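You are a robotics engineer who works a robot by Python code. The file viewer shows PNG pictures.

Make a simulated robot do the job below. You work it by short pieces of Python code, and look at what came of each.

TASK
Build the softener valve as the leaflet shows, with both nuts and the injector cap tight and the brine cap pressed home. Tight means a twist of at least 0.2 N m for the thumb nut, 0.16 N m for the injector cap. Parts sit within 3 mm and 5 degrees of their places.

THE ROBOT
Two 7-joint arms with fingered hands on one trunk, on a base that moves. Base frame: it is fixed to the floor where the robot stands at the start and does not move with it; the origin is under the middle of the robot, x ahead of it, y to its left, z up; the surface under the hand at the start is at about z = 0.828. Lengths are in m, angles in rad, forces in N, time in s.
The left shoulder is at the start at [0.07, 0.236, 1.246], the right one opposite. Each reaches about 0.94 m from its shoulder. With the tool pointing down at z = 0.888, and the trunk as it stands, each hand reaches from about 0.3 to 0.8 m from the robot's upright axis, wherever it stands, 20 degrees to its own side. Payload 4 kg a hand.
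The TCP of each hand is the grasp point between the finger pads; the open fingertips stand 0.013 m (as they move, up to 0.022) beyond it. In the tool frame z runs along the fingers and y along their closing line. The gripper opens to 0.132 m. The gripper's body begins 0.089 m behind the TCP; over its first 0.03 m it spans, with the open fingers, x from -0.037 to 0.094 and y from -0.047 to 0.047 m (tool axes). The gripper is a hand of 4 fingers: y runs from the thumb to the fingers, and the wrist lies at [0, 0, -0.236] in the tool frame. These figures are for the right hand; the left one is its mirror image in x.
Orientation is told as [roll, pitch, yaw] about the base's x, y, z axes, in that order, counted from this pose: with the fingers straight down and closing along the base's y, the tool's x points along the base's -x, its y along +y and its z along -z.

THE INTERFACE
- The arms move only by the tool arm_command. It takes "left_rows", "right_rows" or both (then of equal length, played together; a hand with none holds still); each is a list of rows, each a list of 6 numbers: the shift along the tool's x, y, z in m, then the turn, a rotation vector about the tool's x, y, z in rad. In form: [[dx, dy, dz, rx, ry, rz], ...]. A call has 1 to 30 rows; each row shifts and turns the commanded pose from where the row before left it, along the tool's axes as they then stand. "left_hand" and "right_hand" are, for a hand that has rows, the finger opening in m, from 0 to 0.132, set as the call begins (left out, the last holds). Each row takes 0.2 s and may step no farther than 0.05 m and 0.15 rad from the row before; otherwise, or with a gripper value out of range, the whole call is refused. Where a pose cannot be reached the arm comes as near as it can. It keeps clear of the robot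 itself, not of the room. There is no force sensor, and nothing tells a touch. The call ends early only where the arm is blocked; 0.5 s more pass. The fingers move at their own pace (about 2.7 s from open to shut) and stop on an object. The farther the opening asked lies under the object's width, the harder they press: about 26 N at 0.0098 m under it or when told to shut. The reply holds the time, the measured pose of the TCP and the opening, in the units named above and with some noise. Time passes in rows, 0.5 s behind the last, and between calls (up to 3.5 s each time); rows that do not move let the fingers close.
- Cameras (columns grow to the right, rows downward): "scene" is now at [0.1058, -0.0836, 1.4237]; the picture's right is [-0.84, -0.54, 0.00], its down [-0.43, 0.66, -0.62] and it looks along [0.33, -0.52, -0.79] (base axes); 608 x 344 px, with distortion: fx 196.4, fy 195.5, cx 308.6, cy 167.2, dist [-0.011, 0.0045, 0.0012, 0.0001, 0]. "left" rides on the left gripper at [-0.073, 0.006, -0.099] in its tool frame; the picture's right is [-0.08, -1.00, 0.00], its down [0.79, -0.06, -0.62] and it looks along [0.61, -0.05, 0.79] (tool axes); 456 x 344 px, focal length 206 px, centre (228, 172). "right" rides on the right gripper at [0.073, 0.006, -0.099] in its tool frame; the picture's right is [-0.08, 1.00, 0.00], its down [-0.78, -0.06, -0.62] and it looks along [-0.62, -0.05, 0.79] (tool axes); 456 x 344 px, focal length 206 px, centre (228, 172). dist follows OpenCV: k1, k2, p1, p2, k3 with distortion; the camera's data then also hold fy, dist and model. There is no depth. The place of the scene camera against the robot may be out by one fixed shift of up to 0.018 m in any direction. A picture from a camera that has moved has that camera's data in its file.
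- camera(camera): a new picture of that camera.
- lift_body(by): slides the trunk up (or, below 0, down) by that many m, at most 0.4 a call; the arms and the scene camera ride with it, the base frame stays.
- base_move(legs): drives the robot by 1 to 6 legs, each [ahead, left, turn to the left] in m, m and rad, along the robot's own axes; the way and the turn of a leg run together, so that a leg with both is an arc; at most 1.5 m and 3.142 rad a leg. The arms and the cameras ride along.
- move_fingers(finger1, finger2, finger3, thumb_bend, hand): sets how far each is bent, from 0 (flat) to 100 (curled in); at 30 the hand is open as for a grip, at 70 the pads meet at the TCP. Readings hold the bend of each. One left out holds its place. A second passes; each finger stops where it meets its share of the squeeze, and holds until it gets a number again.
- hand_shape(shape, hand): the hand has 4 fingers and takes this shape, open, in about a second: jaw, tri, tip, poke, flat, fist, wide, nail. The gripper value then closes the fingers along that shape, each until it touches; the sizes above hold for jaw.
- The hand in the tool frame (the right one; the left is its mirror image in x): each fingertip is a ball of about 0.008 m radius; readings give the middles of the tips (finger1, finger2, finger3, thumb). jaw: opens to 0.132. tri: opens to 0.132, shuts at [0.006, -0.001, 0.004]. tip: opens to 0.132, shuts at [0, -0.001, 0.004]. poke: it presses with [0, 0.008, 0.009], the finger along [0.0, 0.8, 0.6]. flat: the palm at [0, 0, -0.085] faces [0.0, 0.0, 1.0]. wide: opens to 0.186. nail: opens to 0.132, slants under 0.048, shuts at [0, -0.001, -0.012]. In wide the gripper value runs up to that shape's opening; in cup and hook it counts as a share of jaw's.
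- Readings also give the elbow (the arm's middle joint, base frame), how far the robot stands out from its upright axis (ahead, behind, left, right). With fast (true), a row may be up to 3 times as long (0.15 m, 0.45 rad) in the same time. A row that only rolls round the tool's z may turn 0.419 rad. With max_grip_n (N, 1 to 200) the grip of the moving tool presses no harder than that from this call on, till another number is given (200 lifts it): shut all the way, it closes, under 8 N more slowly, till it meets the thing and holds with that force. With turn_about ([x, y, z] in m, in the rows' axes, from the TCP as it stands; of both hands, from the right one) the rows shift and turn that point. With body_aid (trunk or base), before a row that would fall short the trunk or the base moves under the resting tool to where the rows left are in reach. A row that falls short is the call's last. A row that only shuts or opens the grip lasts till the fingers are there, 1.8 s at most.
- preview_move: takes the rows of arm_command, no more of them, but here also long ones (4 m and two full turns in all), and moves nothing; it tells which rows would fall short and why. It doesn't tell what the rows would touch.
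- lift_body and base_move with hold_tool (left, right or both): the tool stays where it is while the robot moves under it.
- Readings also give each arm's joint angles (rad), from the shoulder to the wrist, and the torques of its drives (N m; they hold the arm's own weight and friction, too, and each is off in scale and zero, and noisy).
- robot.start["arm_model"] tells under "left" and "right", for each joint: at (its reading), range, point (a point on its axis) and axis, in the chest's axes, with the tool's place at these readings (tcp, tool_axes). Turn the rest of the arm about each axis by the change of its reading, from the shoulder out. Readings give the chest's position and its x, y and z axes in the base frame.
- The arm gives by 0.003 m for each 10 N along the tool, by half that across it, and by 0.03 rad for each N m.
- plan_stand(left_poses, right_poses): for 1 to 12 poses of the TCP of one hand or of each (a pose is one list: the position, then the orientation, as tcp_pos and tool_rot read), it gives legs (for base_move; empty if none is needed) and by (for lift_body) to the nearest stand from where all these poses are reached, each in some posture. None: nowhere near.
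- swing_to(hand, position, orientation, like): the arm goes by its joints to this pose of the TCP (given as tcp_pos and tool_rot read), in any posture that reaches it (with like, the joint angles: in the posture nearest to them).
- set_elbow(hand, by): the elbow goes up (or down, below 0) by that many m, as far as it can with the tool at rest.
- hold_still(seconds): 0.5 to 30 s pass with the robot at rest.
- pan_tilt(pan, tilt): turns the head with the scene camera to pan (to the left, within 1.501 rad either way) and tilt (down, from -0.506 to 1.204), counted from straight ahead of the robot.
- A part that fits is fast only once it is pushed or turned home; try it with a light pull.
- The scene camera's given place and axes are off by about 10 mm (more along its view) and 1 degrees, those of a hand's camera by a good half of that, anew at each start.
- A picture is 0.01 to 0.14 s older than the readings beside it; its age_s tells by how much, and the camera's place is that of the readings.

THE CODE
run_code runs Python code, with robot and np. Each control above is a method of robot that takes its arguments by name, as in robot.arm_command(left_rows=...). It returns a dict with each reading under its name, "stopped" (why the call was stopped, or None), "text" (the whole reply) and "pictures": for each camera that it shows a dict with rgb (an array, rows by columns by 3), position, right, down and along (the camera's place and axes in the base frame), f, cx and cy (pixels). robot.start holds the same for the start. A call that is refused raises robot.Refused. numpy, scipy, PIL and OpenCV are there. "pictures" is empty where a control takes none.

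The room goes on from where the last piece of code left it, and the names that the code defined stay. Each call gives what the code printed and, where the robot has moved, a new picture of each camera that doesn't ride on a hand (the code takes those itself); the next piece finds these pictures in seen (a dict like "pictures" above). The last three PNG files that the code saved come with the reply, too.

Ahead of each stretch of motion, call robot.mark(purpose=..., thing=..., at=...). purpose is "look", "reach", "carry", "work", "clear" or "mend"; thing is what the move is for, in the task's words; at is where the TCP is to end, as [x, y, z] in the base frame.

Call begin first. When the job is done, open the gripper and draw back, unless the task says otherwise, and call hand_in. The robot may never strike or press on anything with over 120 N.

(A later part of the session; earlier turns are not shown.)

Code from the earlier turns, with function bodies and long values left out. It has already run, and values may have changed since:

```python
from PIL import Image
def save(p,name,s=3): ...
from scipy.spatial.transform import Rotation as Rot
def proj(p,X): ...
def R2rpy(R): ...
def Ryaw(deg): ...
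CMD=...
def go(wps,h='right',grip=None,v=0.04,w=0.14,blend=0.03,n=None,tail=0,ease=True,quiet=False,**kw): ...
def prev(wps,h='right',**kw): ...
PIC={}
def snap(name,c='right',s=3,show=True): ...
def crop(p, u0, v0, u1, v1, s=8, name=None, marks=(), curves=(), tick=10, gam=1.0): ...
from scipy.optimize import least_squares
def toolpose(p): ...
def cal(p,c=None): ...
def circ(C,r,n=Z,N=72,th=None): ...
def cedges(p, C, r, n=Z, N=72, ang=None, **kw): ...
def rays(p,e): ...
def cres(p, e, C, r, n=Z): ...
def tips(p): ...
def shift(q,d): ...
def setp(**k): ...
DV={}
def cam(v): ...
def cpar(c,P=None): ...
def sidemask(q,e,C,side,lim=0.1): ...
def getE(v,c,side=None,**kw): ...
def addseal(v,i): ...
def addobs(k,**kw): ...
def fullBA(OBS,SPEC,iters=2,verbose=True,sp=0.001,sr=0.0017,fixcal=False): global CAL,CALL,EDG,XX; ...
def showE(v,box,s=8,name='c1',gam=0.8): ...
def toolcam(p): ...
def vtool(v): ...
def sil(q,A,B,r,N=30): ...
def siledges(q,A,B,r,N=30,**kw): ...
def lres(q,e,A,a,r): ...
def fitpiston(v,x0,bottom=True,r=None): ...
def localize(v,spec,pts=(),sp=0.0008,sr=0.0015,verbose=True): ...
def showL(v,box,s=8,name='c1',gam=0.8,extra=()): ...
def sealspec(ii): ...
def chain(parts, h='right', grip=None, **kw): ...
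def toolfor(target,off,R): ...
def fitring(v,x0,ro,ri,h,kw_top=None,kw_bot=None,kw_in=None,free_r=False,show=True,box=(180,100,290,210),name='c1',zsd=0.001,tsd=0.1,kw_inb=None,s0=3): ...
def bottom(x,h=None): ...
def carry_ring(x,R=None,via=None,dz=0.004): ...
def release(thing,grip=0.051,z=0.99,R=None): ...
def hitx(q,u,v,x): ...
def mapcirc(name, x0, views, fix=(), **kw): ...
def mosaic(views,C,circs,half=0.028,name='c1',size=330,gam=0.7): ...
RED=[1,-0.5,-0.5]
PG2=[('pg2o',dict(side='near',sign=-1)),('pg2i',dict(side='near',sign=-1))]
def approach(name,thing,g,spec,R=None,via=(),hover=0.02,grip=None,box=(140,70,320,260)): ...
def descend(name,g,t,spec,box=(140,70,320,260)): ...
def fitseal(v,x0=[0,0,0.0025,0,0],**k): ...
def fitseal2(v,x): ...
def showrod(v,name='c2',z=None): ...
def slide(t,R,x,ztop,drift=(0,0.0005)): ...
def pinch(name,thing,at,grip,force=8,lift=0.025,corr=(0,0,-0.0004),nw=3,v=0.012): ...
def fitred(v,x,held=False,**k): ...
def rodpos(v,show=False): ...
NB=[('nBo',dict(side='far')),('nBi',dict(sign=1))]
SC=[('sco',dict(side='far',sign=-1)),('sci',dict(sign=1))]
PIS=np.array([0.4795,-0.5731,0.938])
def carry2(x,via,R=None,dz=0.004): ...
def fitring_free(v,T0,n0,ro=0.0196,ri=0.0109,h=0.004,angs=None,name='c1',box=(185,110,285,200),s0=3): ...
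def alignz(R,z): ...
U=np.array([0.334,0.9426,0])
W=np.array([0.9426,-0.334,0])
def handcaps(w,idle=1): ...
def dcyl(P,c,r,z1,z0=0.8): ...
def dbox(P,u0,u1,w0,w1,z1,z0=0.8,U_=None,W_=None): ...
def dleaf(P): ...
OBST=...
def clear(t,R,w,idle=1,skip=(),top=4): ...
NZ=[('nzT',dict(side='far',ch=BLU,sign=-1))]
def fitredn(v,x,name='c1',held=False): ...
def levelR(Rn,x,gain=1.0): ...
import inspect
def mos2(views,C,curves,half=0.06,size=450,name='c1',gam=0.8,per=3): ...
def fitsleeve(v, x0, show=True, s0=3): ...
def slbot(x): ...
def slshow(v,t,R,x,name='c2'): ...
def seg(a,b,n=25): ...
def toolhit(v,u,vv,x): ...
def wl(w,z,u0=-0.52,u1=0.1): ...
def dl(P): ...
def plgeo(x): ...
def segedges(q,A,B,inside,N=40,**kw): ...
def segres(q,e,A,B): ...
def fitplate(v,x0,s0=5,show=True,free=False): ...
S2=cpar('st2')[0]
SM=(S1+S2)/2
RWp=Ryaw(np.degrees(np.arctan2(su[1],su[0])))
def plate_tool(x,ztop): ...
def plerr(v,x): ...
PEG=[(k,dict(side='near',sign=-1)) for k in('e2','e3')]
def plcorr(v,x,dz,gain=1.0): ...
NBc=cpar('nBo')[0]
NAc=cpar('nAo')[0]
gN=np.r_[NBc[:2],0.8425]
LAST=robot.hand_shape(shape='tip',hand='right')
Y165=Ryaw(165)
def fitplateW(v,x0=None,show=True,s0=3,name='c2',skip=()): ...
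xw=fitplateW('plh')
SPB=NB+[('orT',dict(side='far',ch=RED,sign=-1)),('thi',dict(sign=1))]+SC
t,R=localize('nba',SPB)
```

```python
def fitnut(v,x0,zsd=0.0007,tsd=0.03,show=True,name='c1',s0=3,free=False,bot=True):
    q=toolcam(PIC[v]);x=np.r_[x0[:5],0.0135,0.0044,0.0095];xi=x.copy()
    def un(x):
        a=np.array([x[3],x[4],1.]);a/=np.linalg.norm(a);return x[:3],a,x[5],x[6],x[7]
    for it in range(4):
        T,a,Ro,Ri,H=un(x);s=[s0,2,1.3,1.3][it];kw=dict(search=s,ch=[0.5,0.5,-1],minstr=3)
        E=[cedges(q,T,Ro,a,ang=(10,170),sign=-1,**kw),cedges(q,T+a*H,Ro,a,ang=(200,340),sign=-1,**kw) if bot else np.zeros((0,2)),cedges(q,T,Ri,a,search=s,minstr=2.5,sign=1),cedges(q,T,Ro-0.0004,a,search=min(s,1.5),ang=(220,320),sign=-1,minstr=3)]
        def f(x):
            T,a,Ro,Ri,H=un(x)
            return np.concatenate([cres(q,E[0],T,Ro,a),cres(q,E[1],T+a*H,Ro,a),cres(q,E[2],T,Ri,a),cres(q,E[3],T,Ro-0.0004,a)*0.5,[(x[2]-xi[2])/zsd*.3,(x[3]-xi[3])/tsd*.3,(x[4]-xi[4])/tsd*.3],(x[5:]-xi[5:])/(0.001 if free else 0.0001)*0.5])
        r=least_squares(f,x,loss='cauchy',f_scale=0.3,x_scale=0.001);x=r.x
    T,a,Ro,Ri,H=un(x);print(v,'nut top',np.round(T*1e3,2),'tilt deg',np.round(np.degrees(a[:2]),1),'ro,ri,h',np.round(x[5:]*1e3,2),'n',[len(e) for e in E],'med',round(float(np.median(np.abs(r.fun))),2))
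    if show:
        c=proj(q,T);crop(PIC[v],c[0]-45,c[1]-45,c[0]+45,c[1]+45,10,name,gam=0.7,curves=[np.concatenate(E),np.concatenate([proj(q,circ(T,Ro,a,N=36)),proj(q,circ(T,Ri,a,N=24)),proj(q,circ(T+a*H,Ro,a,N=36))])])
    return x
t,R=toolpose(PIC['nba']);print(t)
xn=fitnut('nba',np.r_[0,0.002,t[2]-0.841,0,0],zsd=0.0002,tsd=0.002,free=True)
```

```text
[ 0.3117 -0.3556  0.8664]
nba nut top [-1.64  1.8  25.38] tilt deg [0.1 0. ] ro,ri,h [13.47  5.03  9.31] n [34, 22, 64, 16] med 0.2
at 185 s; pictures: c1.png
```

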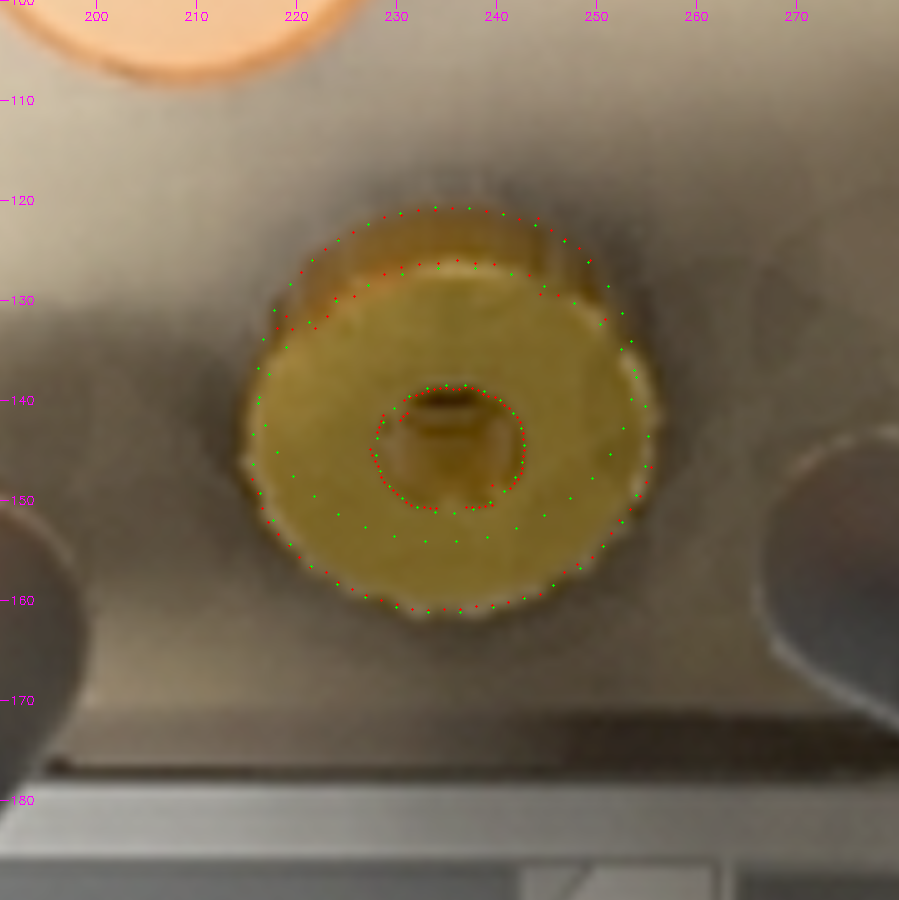

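```python
src=inspect.getsource(fitnut).replace('0.0135,0.0044,0.0095','0.0135,0.005,0.0093');exec(src)
Rc=CMD['right'][1];c=CMD['right'][0]+Rc@(xn[:3]-np.array([0,-0.0012,0.002]))
go([(np.r_[c[:2],c[2]+0.012],Rc),(c,Rc)],v=0.012,blend=0.004)
snap('nbb',show=False);t,R=toolpose(PIC['nbb']);print(t)
xn=fitnut('nbb',np.r_[0,-0.001,t[2]-0.841,0,0],zsd=0.001,tsd=0.002)
```

```text
t 186.3 stop None tcp [ 0.3107 -0.3582  0.8427] rpy [ -0.2  -0.1 164.8] err mm [1.3 1.1 1.6] rot err [ 0.2   0.07 -0.22] w 0.039
   q [-0.726, 2.114, 0.073, 2.393, -0.771, -0.19, -1.904] tau [8.84, 8.62, 5.25, 0.02, 0.12, -0.09, -0.11] elbow [0.2148, -0.5317, 1.3636] bend [1.0, 58.0, 1.0, 58.0]
[ 0.3094 -0.3581  0.8423]
nbb nut top [ 0.95 -0.9   1.12] tilt deg [0.1 0. ] ro,ri,h [13.23  5.02  9.32] n [34, 25, 70, 11] med 0.13
at 186 s; pictures: scene, c1.png
```

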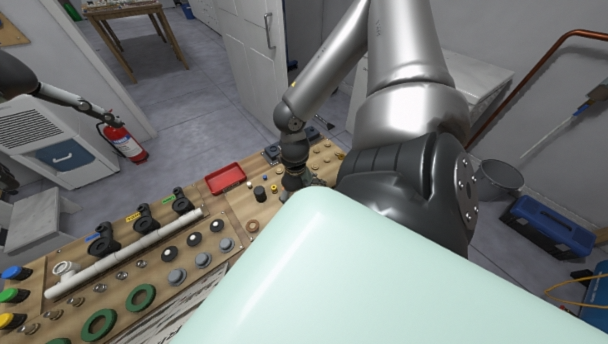

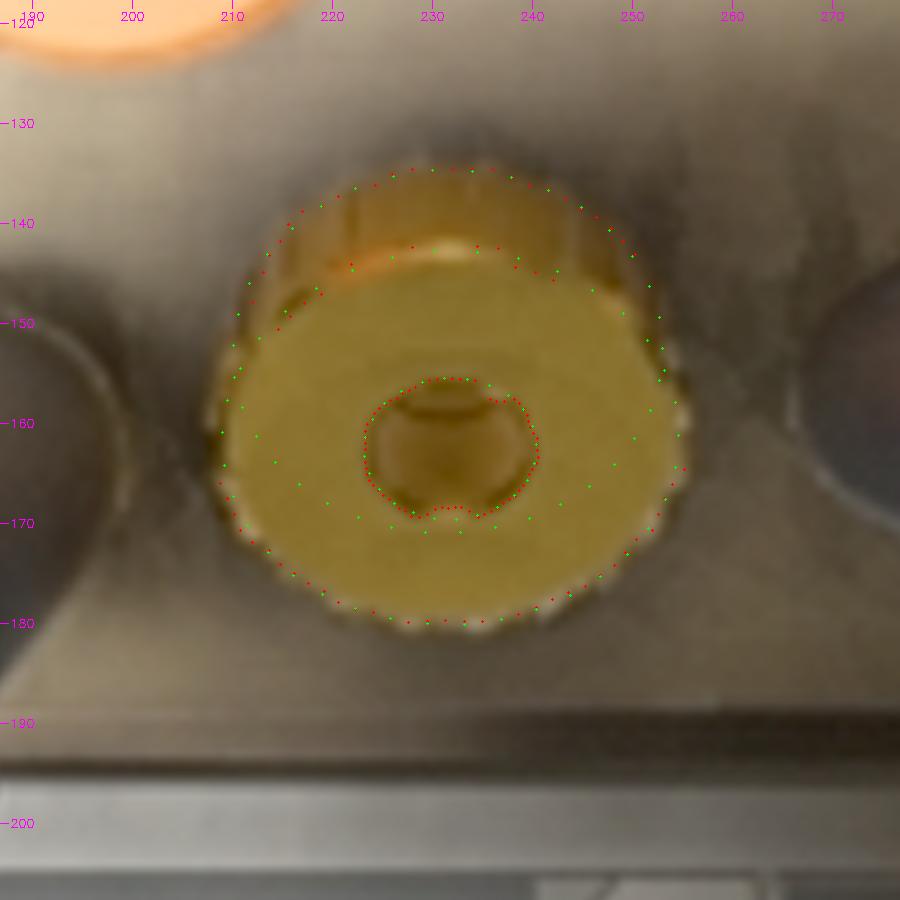

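```python
pinch('nb','thumb nut',[S2[0],S2[1],0.975],0.016,force=10,lift=0.03,corr=Rc@np.array([0.0008,0,0]),nw=3)
xn=fitnut('nbc',xn,zsd=0.001,tsd=0.08)
```

```text
t 188.4 stop None tcp [ 0.3114 -0.3601  0.8724] rpy [ -0.3  -0.1 164.8] err mm [ 1.2 -0.6  1.3] rot err [ 0.31  0.04 -0.22] w 0.0232
   q [-0.576, 2.114, 0.028, 2.433, -0.826, -0.119, -1.885] tau [8.83, 9.94, 5.7, -0.41, -0.08, 0.03, -0.11] elbow [0.1936, -0.5312, 1.3762] bend [19.0, 64.0, 20.0, 63.0]
[[0.023, 0.0841, 0.0018], [0.0002, 0.018, 0.0055], [-0.023, 0.0844, 0.0007], [-0.0005, -0.0198, 0.0026]]
nbc nut top [-2.28 -0.37  3.08] tilt deg [2.8 0.3] ro,ri,h [13.48  5.02 10.4 ] n [32, 27, 72, 11] med 0.19
at 188 s; pictures: scene, c1.png
```

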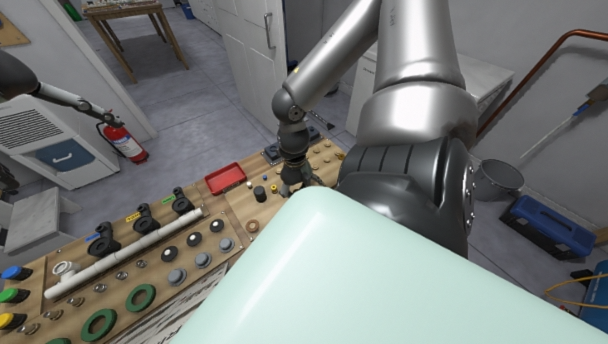

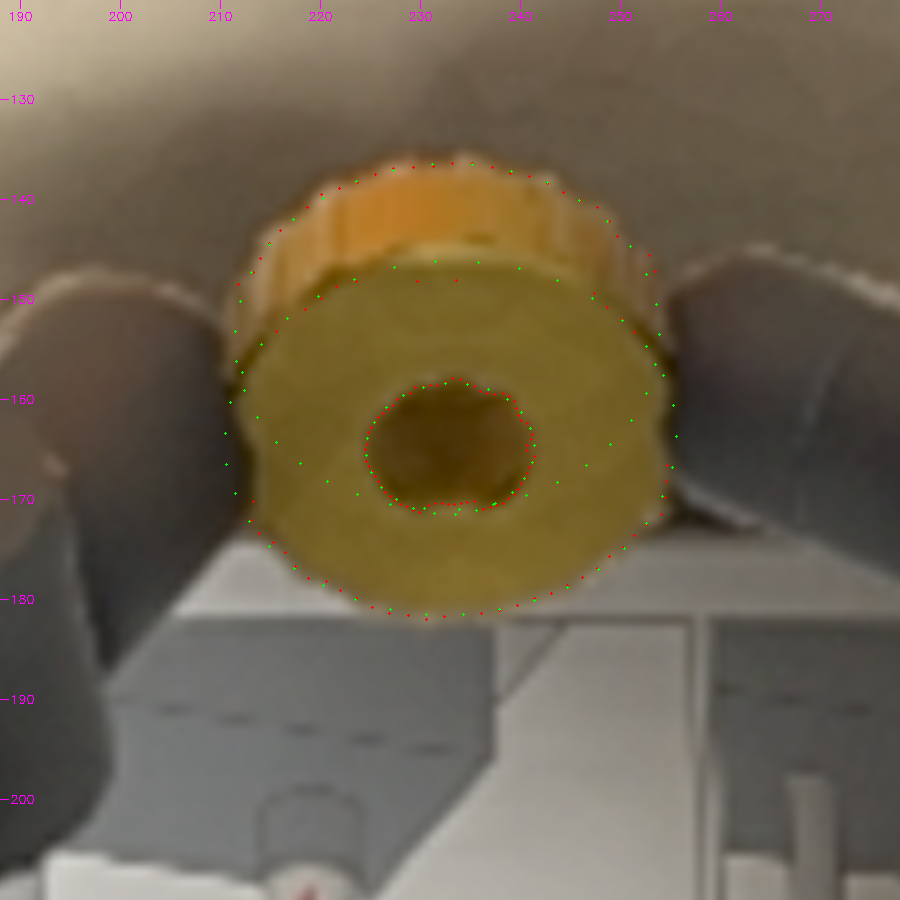

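```python
nb_bot=np.array([0.0002,-0.0004,0.0144])
Y130=Ryaw(130)
tg=toolfor(S2+[0,0,0.006],nb_bot,Y130)-np.array([0.001,-0.0005,0.0005])
go([(np.array([0.335,-0.38,0.95]),Ryaw(158)),(np.array([0.44,-0.48,0.995]),Ryaw(135)),(np.r_[tg[:2],0.995],Y130),(tg,Y130)],v=0.04,blend=0.015)
snap('nbd',show=False)
xn2=fitnut('nbd',xn,zsd=0.001,tsd=0.08)
save(PIC['nbd'],'nbd.png',3)
```

```text
t 190.7 stop None tcp [ 0.492  -0.5337  0.9833] rpy [ -0.3   0.  129.9] err mm [ 0.1 -1.1 -1.7] rot err [ 0.18 -0.22 -0.11] w 0.0232
   q [-0.562, 2.267, 0.08, 1.635, -0.923, 0.532, -1.782] tau [14.23, 11.63, 6.3, -4.68, -0.02, -0.07, -0.07] elbow [0.2164, -0.5005, 1.4188] bend [19.0, 64.0, 22.0, 63.0]
nbd nut top [-5.7  -0.54  7.94] tilt deg [1.5 0.3] ro,ri,h [13.48  5.07 11.73] n [33, 24, 69, 13] med 0.19
at 191 s; pictures: scene, c1.png, nbd.png
```

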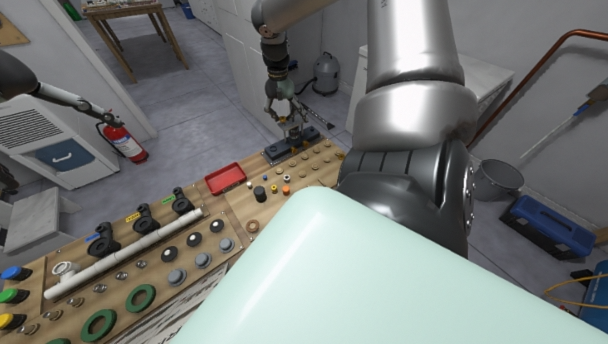

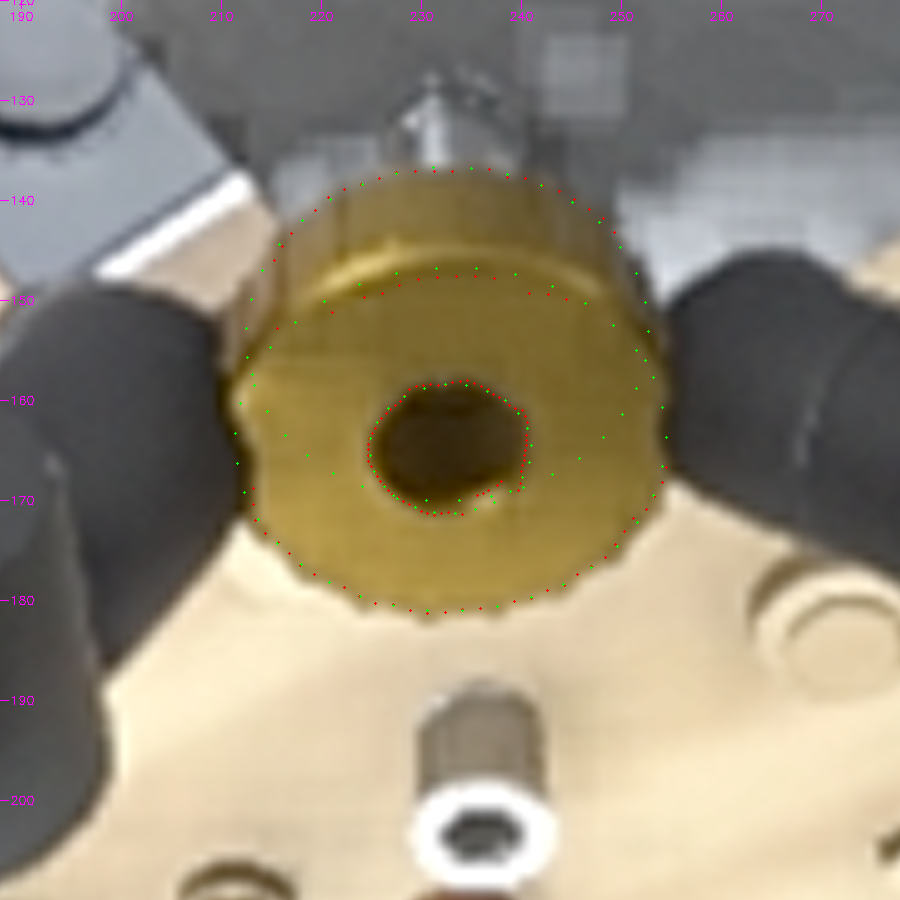

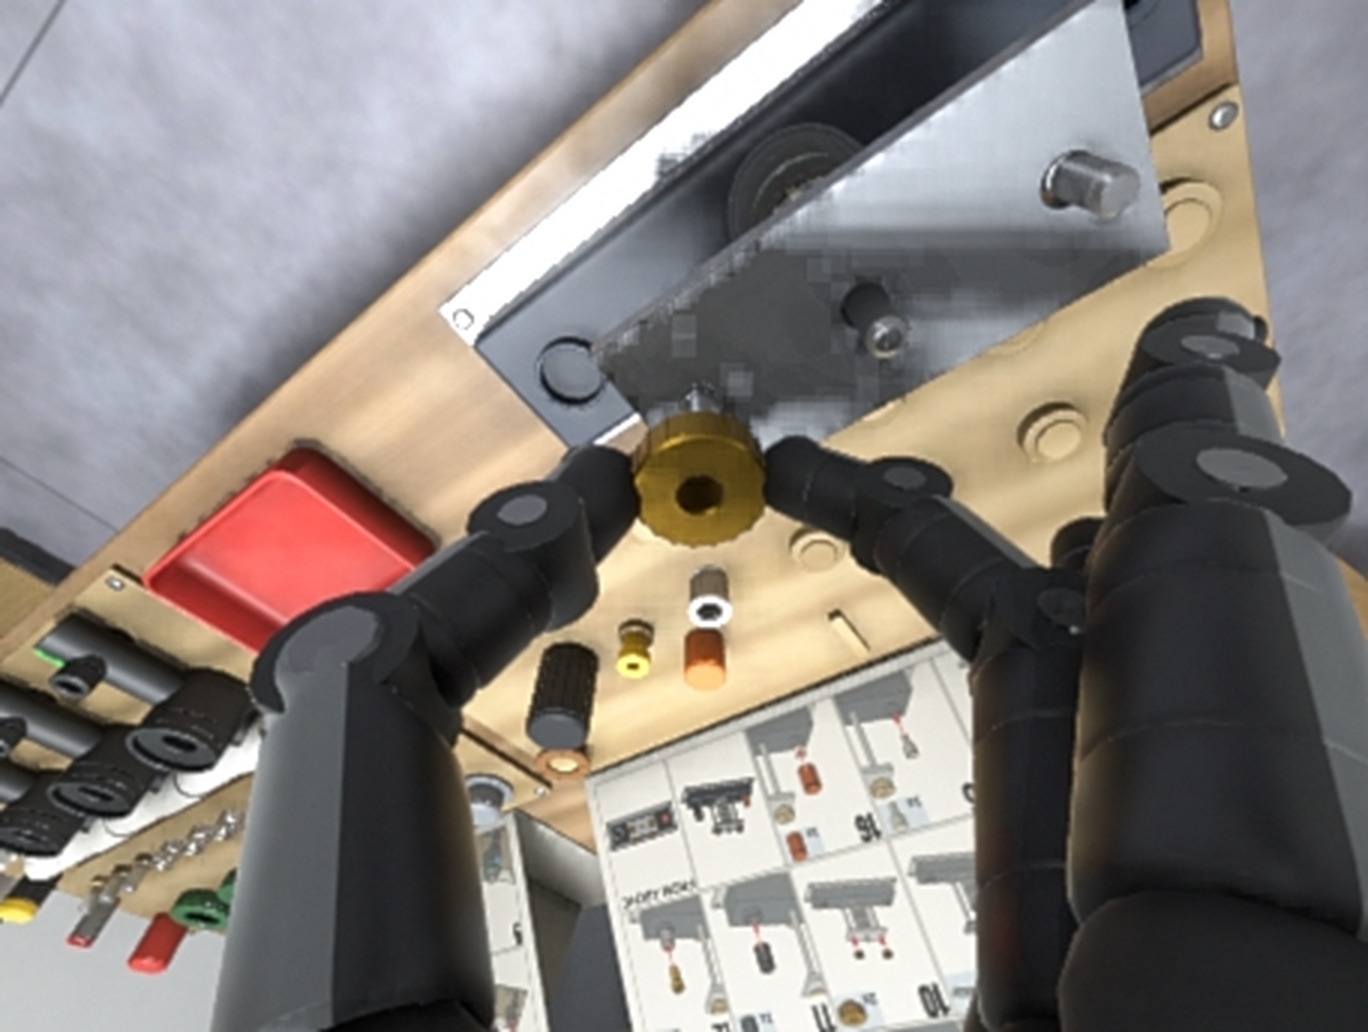

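```python
def platesegs(x):
    Rp=Rot.from_rotvec(x[3:]).as_matrix()@RWp;L,Wd=0.0565,0.0249;P=lambda a,b:x[:3]+Rp@np.array([a,b,0])
    return [(P(L*.95,Wd),P(-L*.95,Wd),x[:3]),(P(L*.95,-Wd),P(-L*.95,-Wd),x[:3]),(P(-L,Wd*.9),P(-L,-Wd*.9),x[:3]),(P(L,Wd*.9),P(L,-Wd*.9),x[:3])]
def loc2(v,spec,segs=(),pts=(),sp=0.0008,sr=0.0015,s0=3.5,show=None):
    DV[v]=np.zeros(6);c0=cal(PIC[v])
    for it in range(3):
        s=s0 if it==0 else 1.5
        E=[(c,getE(v,c,**{**kw,'search':s})) for c,kw in spec];E=[x for x in E if len(x[1])>3]
        ES=[(segedges(cam(v),a,b,i,search=s),a,b) for a,b,i in segs];ES=[x for x in ES if len(x[0])>3]
        def f(d):
            q=shift(c0,d);return np.concatenate([cres(q,e,*cpar(c))/0.6 for c,e in E]+[segres(q,e,a,b)/0.6 for e,a,b in ES]+[(proj(q,X)-uv)/0.2 for X,uv in pts])
        r=least_squares(lambda d:np.r_[np.sign(f(d))*np.sqrt(np.log1p(f(d)**2)),d/np.r_[[sp]*3,[sr]*3]],DV[v],x_scale=0.001);DV[v]=r.x
    t,R=vtool(v);PIC[v]['E']=E;q=cam(v)
    print(v,'DV',np.round(r.x*1e3,1),'tool',t,np.round(np.degrees(R2rpy(R)),2),'vs cmd mm',np.round((t-CMD['right'][0])*1e3,1),[(c,len(e),round(float(np.median(np.abs(cres(q,e,*cpar(c))))),2)) for c,e in E],[(len(e),round(float(np.median(np.abs(segres(q,e,a,b)))),2)) for e,a,b in ES])
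    if show: showL(v,show,4,extra=[np.concatenate([e for e,a,b in ES]+[np.zeros((0,2))]),np.concatenate([proj(q,np.linspace(a,b,20)) for a,b,i in segs]+[np.zeros((0,2))])])
    return t,R
PSEG=platesegs(xw)
SP2=PG2+SC+[('st1',dict(sign=0))]+[('thi',dict(sign=1))]
t,R=loc2('nbd',SP2,PSEG,show=(150,0,420,240))
print('nut bottom - stud',np.round((t+R@nb_bot-S2)*1e3,1),'tool frame',np.round(R.T@(S2-t)*1e3,1))
q=cam('nbd');crop(PIC['nbd'],200,100,320,160,10,'c2',gam=0.8,curves=[proj(q,circ(np.r_[S2[:2],0.9477],0.004)),proj(q,circ(np.r_[S2[:2],0.9477],0.005)),proj(q,circ(np.r_[PIS[:2],0.965],0.002)),np.concatenate([uv for uv,nv in sil(q,np.r_[S2[:2],0.9477],S2,0.004)])])
```

```text
nbd DV [ 1.5  0.7  0.4 -0.2  1.4  1.6] tool [ 0.4935 -0.5318  0.9844] [ -0.21   0.12 130.11] vs cmd mm [ 1.6  0.8 -0.6] [('pg2o', 11, 0.41), ('sco', 34, 0.31), ('sci', 72, 0.2), ('st1', 61, 0.39), ('thi', 72, 0.1)] [(29, 0.29), (39, 0.2), (27, 0.22), (39, 0.11)]
nut bottom - stud [0.7 1.3 4.9] tool frame [ 0.7  1.  19.3]
at 191 s; pictures: c1.png, c2.png
```

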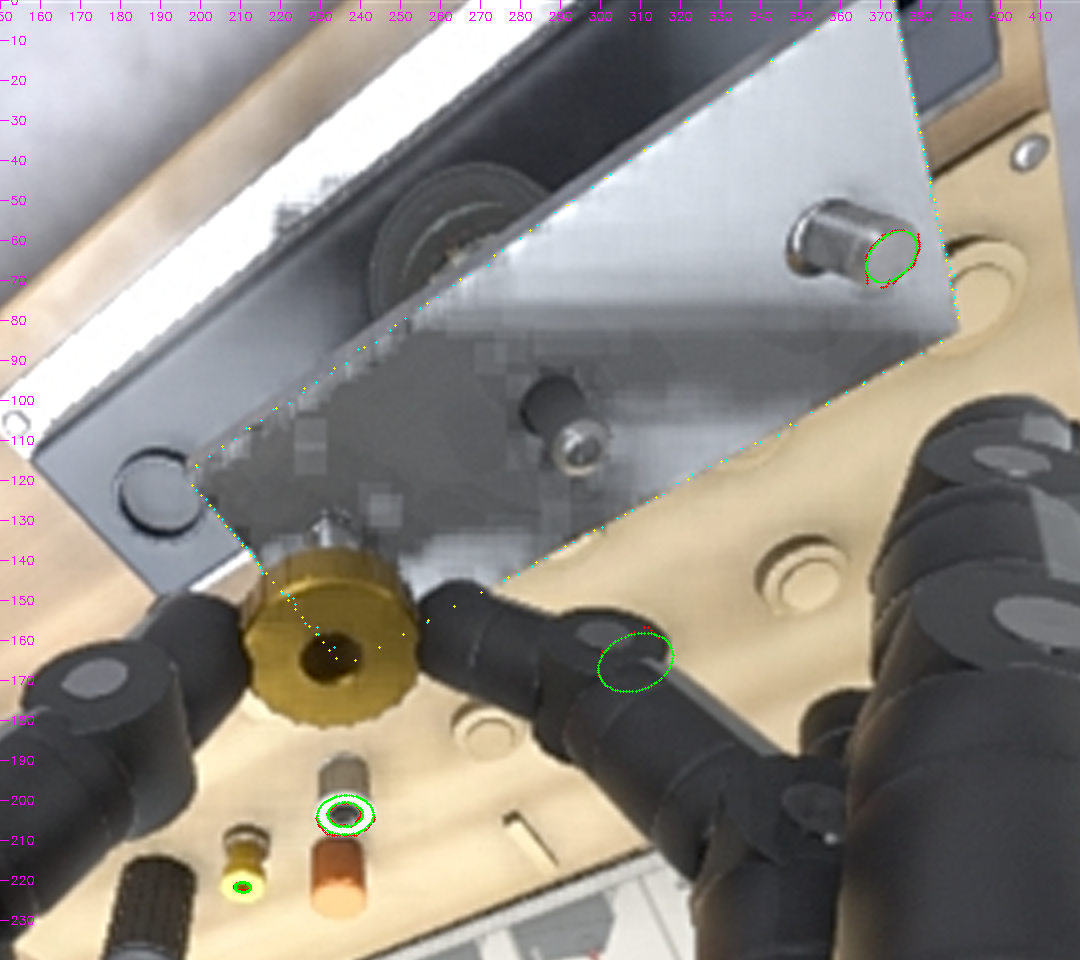

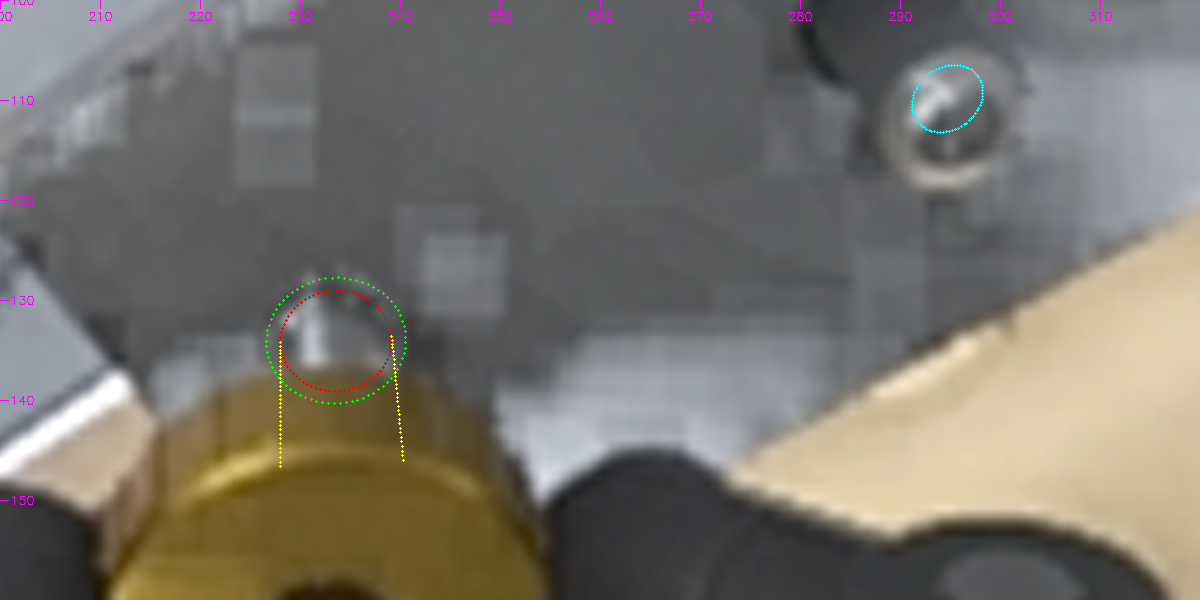

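```python
Rc=CMD['right'][1];d=S2-(t+R@nb_bot);c=CMD['right'][0]+np.r_[d[:2]*0.8,0]
go([(c+[0,0,-0.003],Rc),(c+[0,0,d[2]-0.004],Rc)],v=0.003,blend=0,ease=False)
snap('nbe',show=False);print(LAST['right_fingertips'])
SP2=SC+[('st1',dict(sign=0))]+[('thi',dict(sign=1))]+[('e4',dict(side='near',sign=-1))]
t,R=loc2('nbe',SP2,PSEG)
print('nut bottom - stud',np.round((t+R@nb_bot-S2)*1e3,1),'tool frame',np.round(R.T@(S2-t)*1e3,1))
def two(v0,v1,box=(190,115,280,200),name='c1',s=8,gam=0.7):
    Image.fromarray(np.hstack([crop(PIC[v],*box,s,gam=gam) for v in(v0,v1)])).save(name+'.png')
two('nbd','nbe')
```

```text
t 192.6 stop None tcp [ 0.4916 -0.5345  0.9767] rpy [ -0.3   0.  129.9] err mm [ 0.3 -0.9  0.6] rot err [ 0.18 -0.22 -0.11] w 0.0232
   q [-0.574, 2.26, 0.079, 1.635, -0.911, 0.522, -1.782] tau [14.0, 11.5, 5.81, -4.24, -0.4, 0.02, -0.13] elbow [0.2185, -0.5019, 1.4134] bend [19.0, 64.0, 22.0, 63.0]
[[0.023, 0.0841, 0.0018], [0.0002, 0.0174, 0.0036], [-0.0226, 0.082, 0.0022], [-0.0008, -0.0207, 0.0027]]
nbe DV [ 1.2  0.4 -0.5 -2.5  0.3  2.9] tool [ 0.4924 -0.5335  0.9764] [ -0.2    0.11 130.1 ] vs cmd mm [1.  0.2 0.3] [('sco', 34, 0.2), ('sci', 72, 0.2), ('st1', 64, 0.4), ('thi', 72, 0.1), ('e4', 6, 0.9)] [(28, 0.2), (38, 0.21), (26, 0.25), (40, 0.19)]
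nut bottom - stud [-0.5 -0.3 -3.1] tool frame [ 0.2 -1.  11.3]
at 193 s; pictures: scene, c1.png
```

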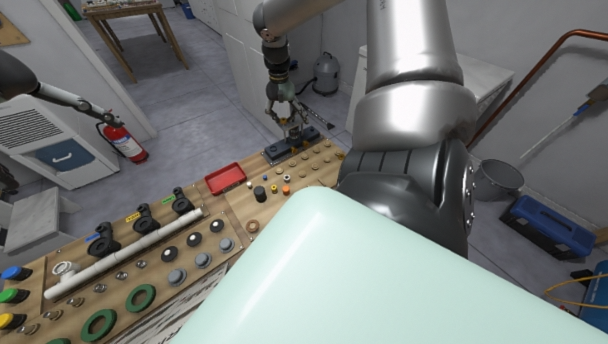

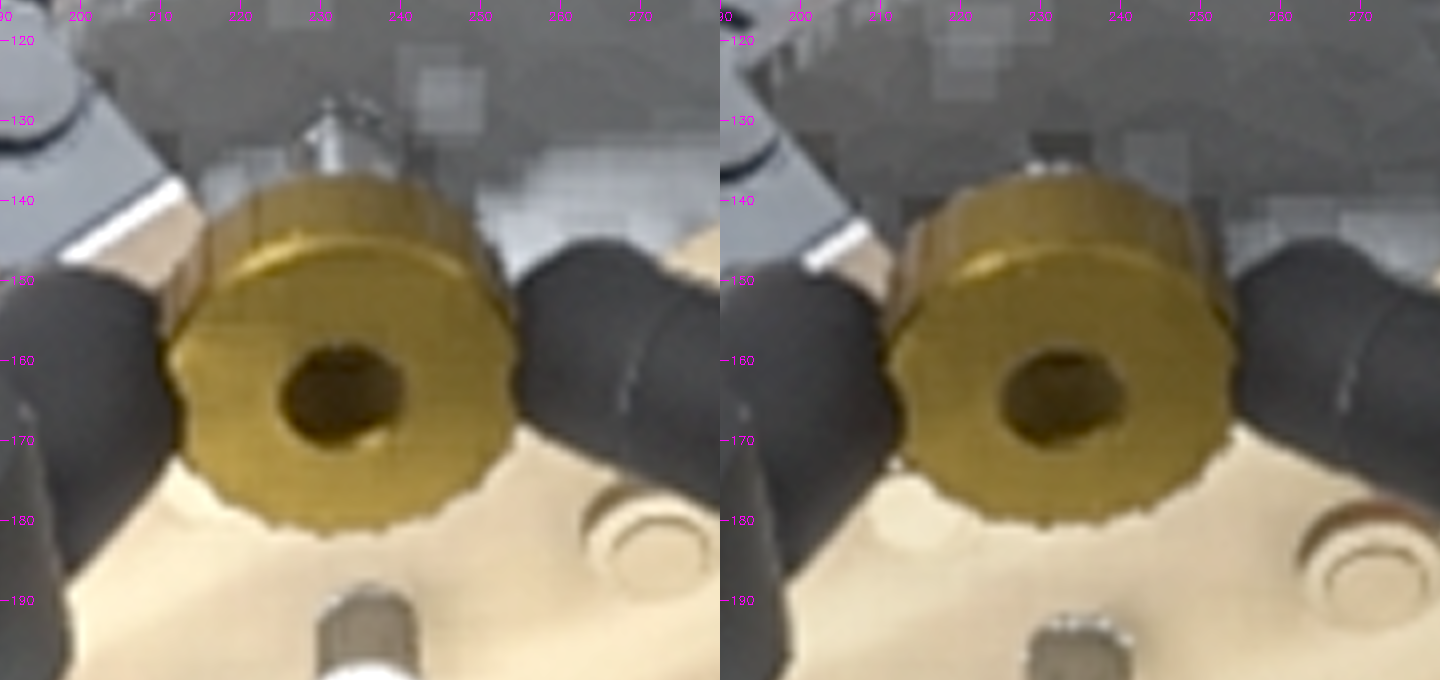

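```python
def nutfeat(q,x,z,tau,P):
    ro,rb,h,ri=P;a=np.array([np.sin(tau),0,np.cos(tau)]);T=np.array([x,-0.0005,z])
    top=proj(q,circ(T,ro,a,N=360));bot=proj(q,circ(T+a*h,ro,a,N=360));ho=proj(q,circ(T,ri,a,N=360));tp=proj(q,circ(T,rb,a,N=360))
    return np.array([bot[:,1].min(),tp[:,1].min(),ho[:,1].min(),ho[:,1].max(),top[:,1].max()]),np.ptp(bot[:,0])
M={'nbb':[134.4,141.8,155.5,169.6,180.3],'nbc':[135.7,144.3,158.0,171.6,182.0],'nbd':[136.5,144.0,157.9,171.1,181.6],'nbe':[136.5,146.0,158.75,171.0,180.5]}
q=toolcam(PIC['nbb'])
r=least_squares(lambda y:nutfeat(q,y[0],0.0013,0,y[1:])[0]-M['nbb'],[0.001,0.0135,0.0135,0.0093,0.005],x_scale=0.001);P=r.x[1:];print(r.x,r.fun)
for v in ['nbc','nbd','nbe']:
    for z in [-0.001,0.0005,0.002,0.0035]:
        r=least_squares(lambda y:nutfeat(q,y[0],z,y[1],P)[0]-M[v],[0,0.05],x_scale=[0.001,0.05]);print(v,z,np.round(r.x[0]*1e3,1),np.round(np.degrees(r.x[1]),1),np.round(r.fun,2),nutfeat(q,r.x[0],z,r.x[1],P)[1].round(1))
two('nbb','nbe',box=(200,125,265,190),s=13,gam=0.6)
```

```text
[0.0007 0.0134 0.0139 0.0095 0.005 ] [ 0. -0.  0. -0.  0.]
nbc -0.001 0.8 2.5 [ 0.25  0.03 -0.2  -0.04 -0.07] 44.1
nbc 0.0005 -0.2 1.5 [ 0.6  -0.01 -0.32 -0.18 -0.18] 43.4
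nbc 0.002 -1.2 0.6 [ 0.95 -0.04 -0.42 -0.31 -0.3 ] 42.8
nbc 0.0035 -2.2 -0.4 [ 1.29 -0.06 -0.52 -0.44 -0.43] 42.1
nbd -0.001 0.9 2.7 [-0.64  0.3  -0.16  0.36  0.21] 44.1
nbd 0.0005 -0.1 1.7 [-0.29  0.25 -0.27  0.24  0.11] 43.4
nbd 0.002 -1.1 0.7 [ 0.06  0.2  -0.39  0.11 -0.  ] 42.8
nbd 0.0035 -2.1 -0.3 [ 0.4   0.17 -0.49 -0.02 -0.12] 42.2
nbe -0.001 0.6 8.3 [-0.36  0.2  -0.1   0.21  0.08] 44.3
nbe 0.0005 -0.4 7.4 [-0.04  0.13 -0.21  0.11  0.01] 43.6
nbe 0.002 -1.4 6.5 [ 0.28  0.06 -0.32  0.   -0.06] 43.0
nbe 0.0035 -2.4 5.6 [ 0.59  0.01 -0.42 -0.1  -0.14] 42.3
at 193 s; pictures: c1.png
```

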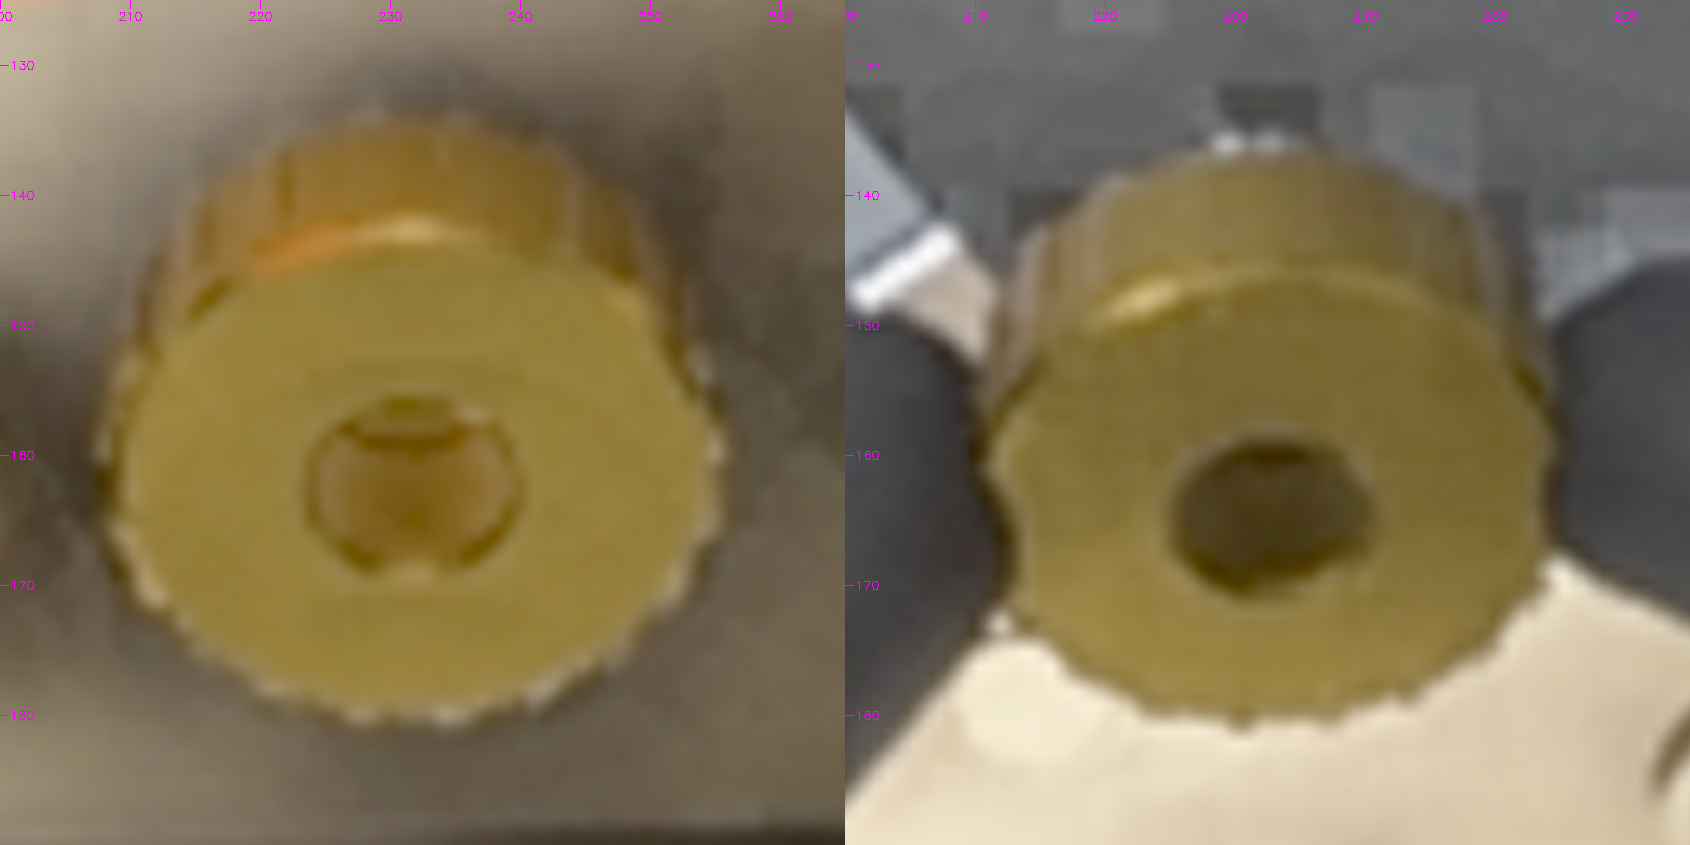

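```python
c=CMD['right'][0]+Rc@np.array([0.0012,-0.0004,0])
go([(c+[0,0,-0.0003],Rc),(c+[0,0,-0.0025],Rc)],v=0.0015,blend=0,ease=False)
snap('nbf',show=False);print(LAST['right_fingertips'])
t,R=loc2('nbf',SP2[:4],PSEG)
print('nut bottom - stud',np.round((t+R@nb_bot-S2)*1e3,1),'tool frame',np.round(R.T@(S2-t)*1e3,1))
two('nbe','nbf',box=(200,125,265,190),s=13,gam=0.6)
```

```text
t 193.2 stop None tcp [ 0.4915 -0.5337  0.9734] rpy [ -0.2  -0.1 129.9] err mm [-0.9  0.6 -0.2] rot err [ 0.2  -0.06 -0.11] w 0.0232
   q [-0.585, 2.262, 0.082, 1.632, -0.908, 0.522, -1.778] tau [14.32, 11.65, 7.15, -4.4, 0.05, 0.06, -0.09] elbow [0.2181, -0.5006, 1.4152] bend [19.0, 64.0, 22.0, 63.0]
[[0.023, 0.0841, 0.0018], [0.0002, 0.0174, 0.0036], [-0.0226, 0.082, 0.0022], [-0.0008, -0.0207, 0.0027]]
nbf DV [ 0.5  0.8  1.3 -2.3 -0.4  1.2] tool [ 0.4932 -0.5331  0.9755] [ -0.21   0.08 130.09] vs cmd mm [0.8 1.2 1.9] [('sco', 34, 0.2), ('sci', 72, 0.25), ('st1', 62, 0.32), ('thi', 72, 0.1)] [(30, 0.15), (35, 0.18), (25, 0.59), (40, 0.19)]
nut bottom - stud [ 0.4  0.1 -4. ] tool frame [ 0.  -0.1 10.4]
at 193 s; pictures: scene, c1.png
```

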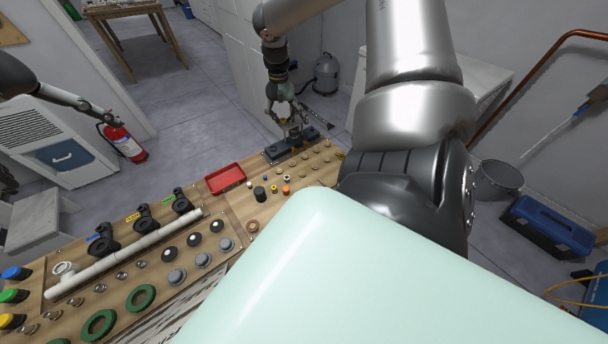

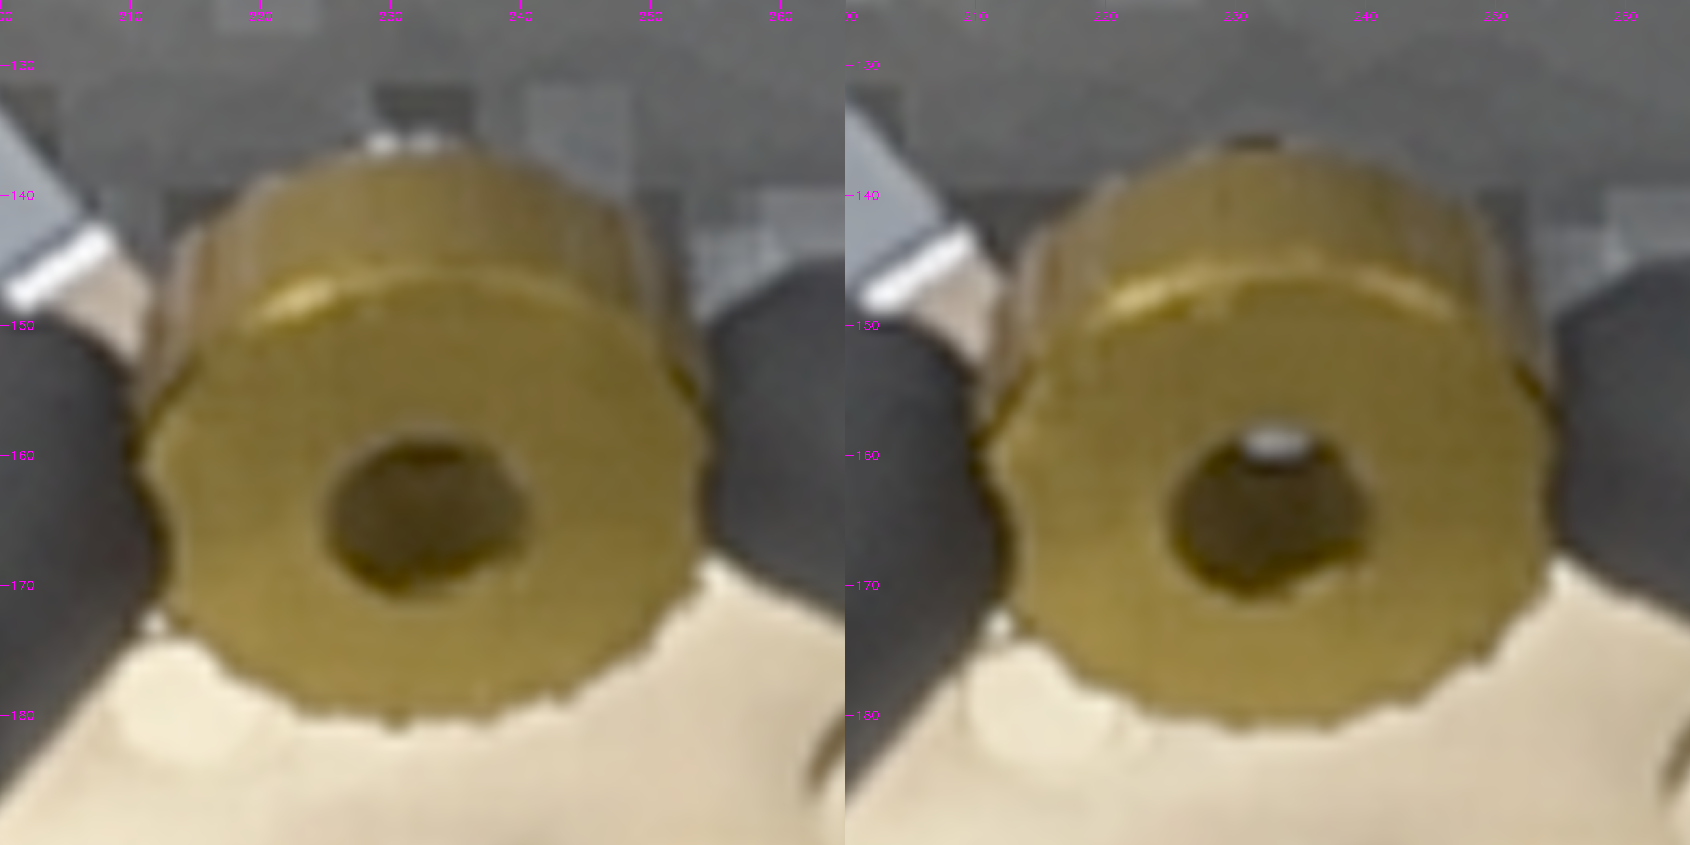

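```python
c=CMD['right'][0]+Rc@np.array([0.0007,0,0])
go([(c+[0,0,-0.004],Rc)],v=0.002,blend=0,ease=False)
snap('nbg',show=False);print(LAST['right_fingertips'])
t,R=loc2('nbg',SP2[:4],PSEG)
print('nut bottom - stud',np.round((t+R@nb_bot-S2)*1e3,1),'tool frame',np.round(R.T@(S2-t)*1e3,1))
two('nbf','nbg',box=(200,125,265,190),s=13,gam=0.6)
```

```text
t 194.1 stop None tcp [ 0.4925 -0.5343  0.9698] rpy [ -0.3  -0.1 130. ] err mm [-0.3  0.5  0.2] rot err [ 0.27 -0.15  0.  ] w 0.0232
   q [-0.595, 2.258, 0.084, 1.63, -0.901, 0.517, -1.778] tau [13.82, 11.7, 6.63, -4.88, 0.03, -0.08, -0.1] elbow [0.2201, -0.5008, 1.4113] bend [19.0, 64.0, 22.0, 63.0]
[[0.023, 0.0841, 0.0018], [0.0002, 0.0174, 0.0036], [-0.0226, 0.082, 0.0022], [-0.0008, -0.0207, 0.0027]]
nbg DV [ 1.3 -0.3  1.4 -3.7 -1.5  0.3] tool [ 0.4931 -0.5337  0.9711] [ -0.22   0.11 130.08] vs cmd mm [0.3 1.1 1.5] [('sco', 34, 0.2), ('sci', 72, 0.2), ('st1', 59, 0.22), ('thi', 72, 0.1)] [(29, 0.29), (38, 0.22), (28, 0.35), (40, 0.17)]
nut bottom - stud [ 0.3 -0.6 -8.4] tool frame [-0.5 -0.6  6. ]
at 194 s; pictures: scene, c1.png
```

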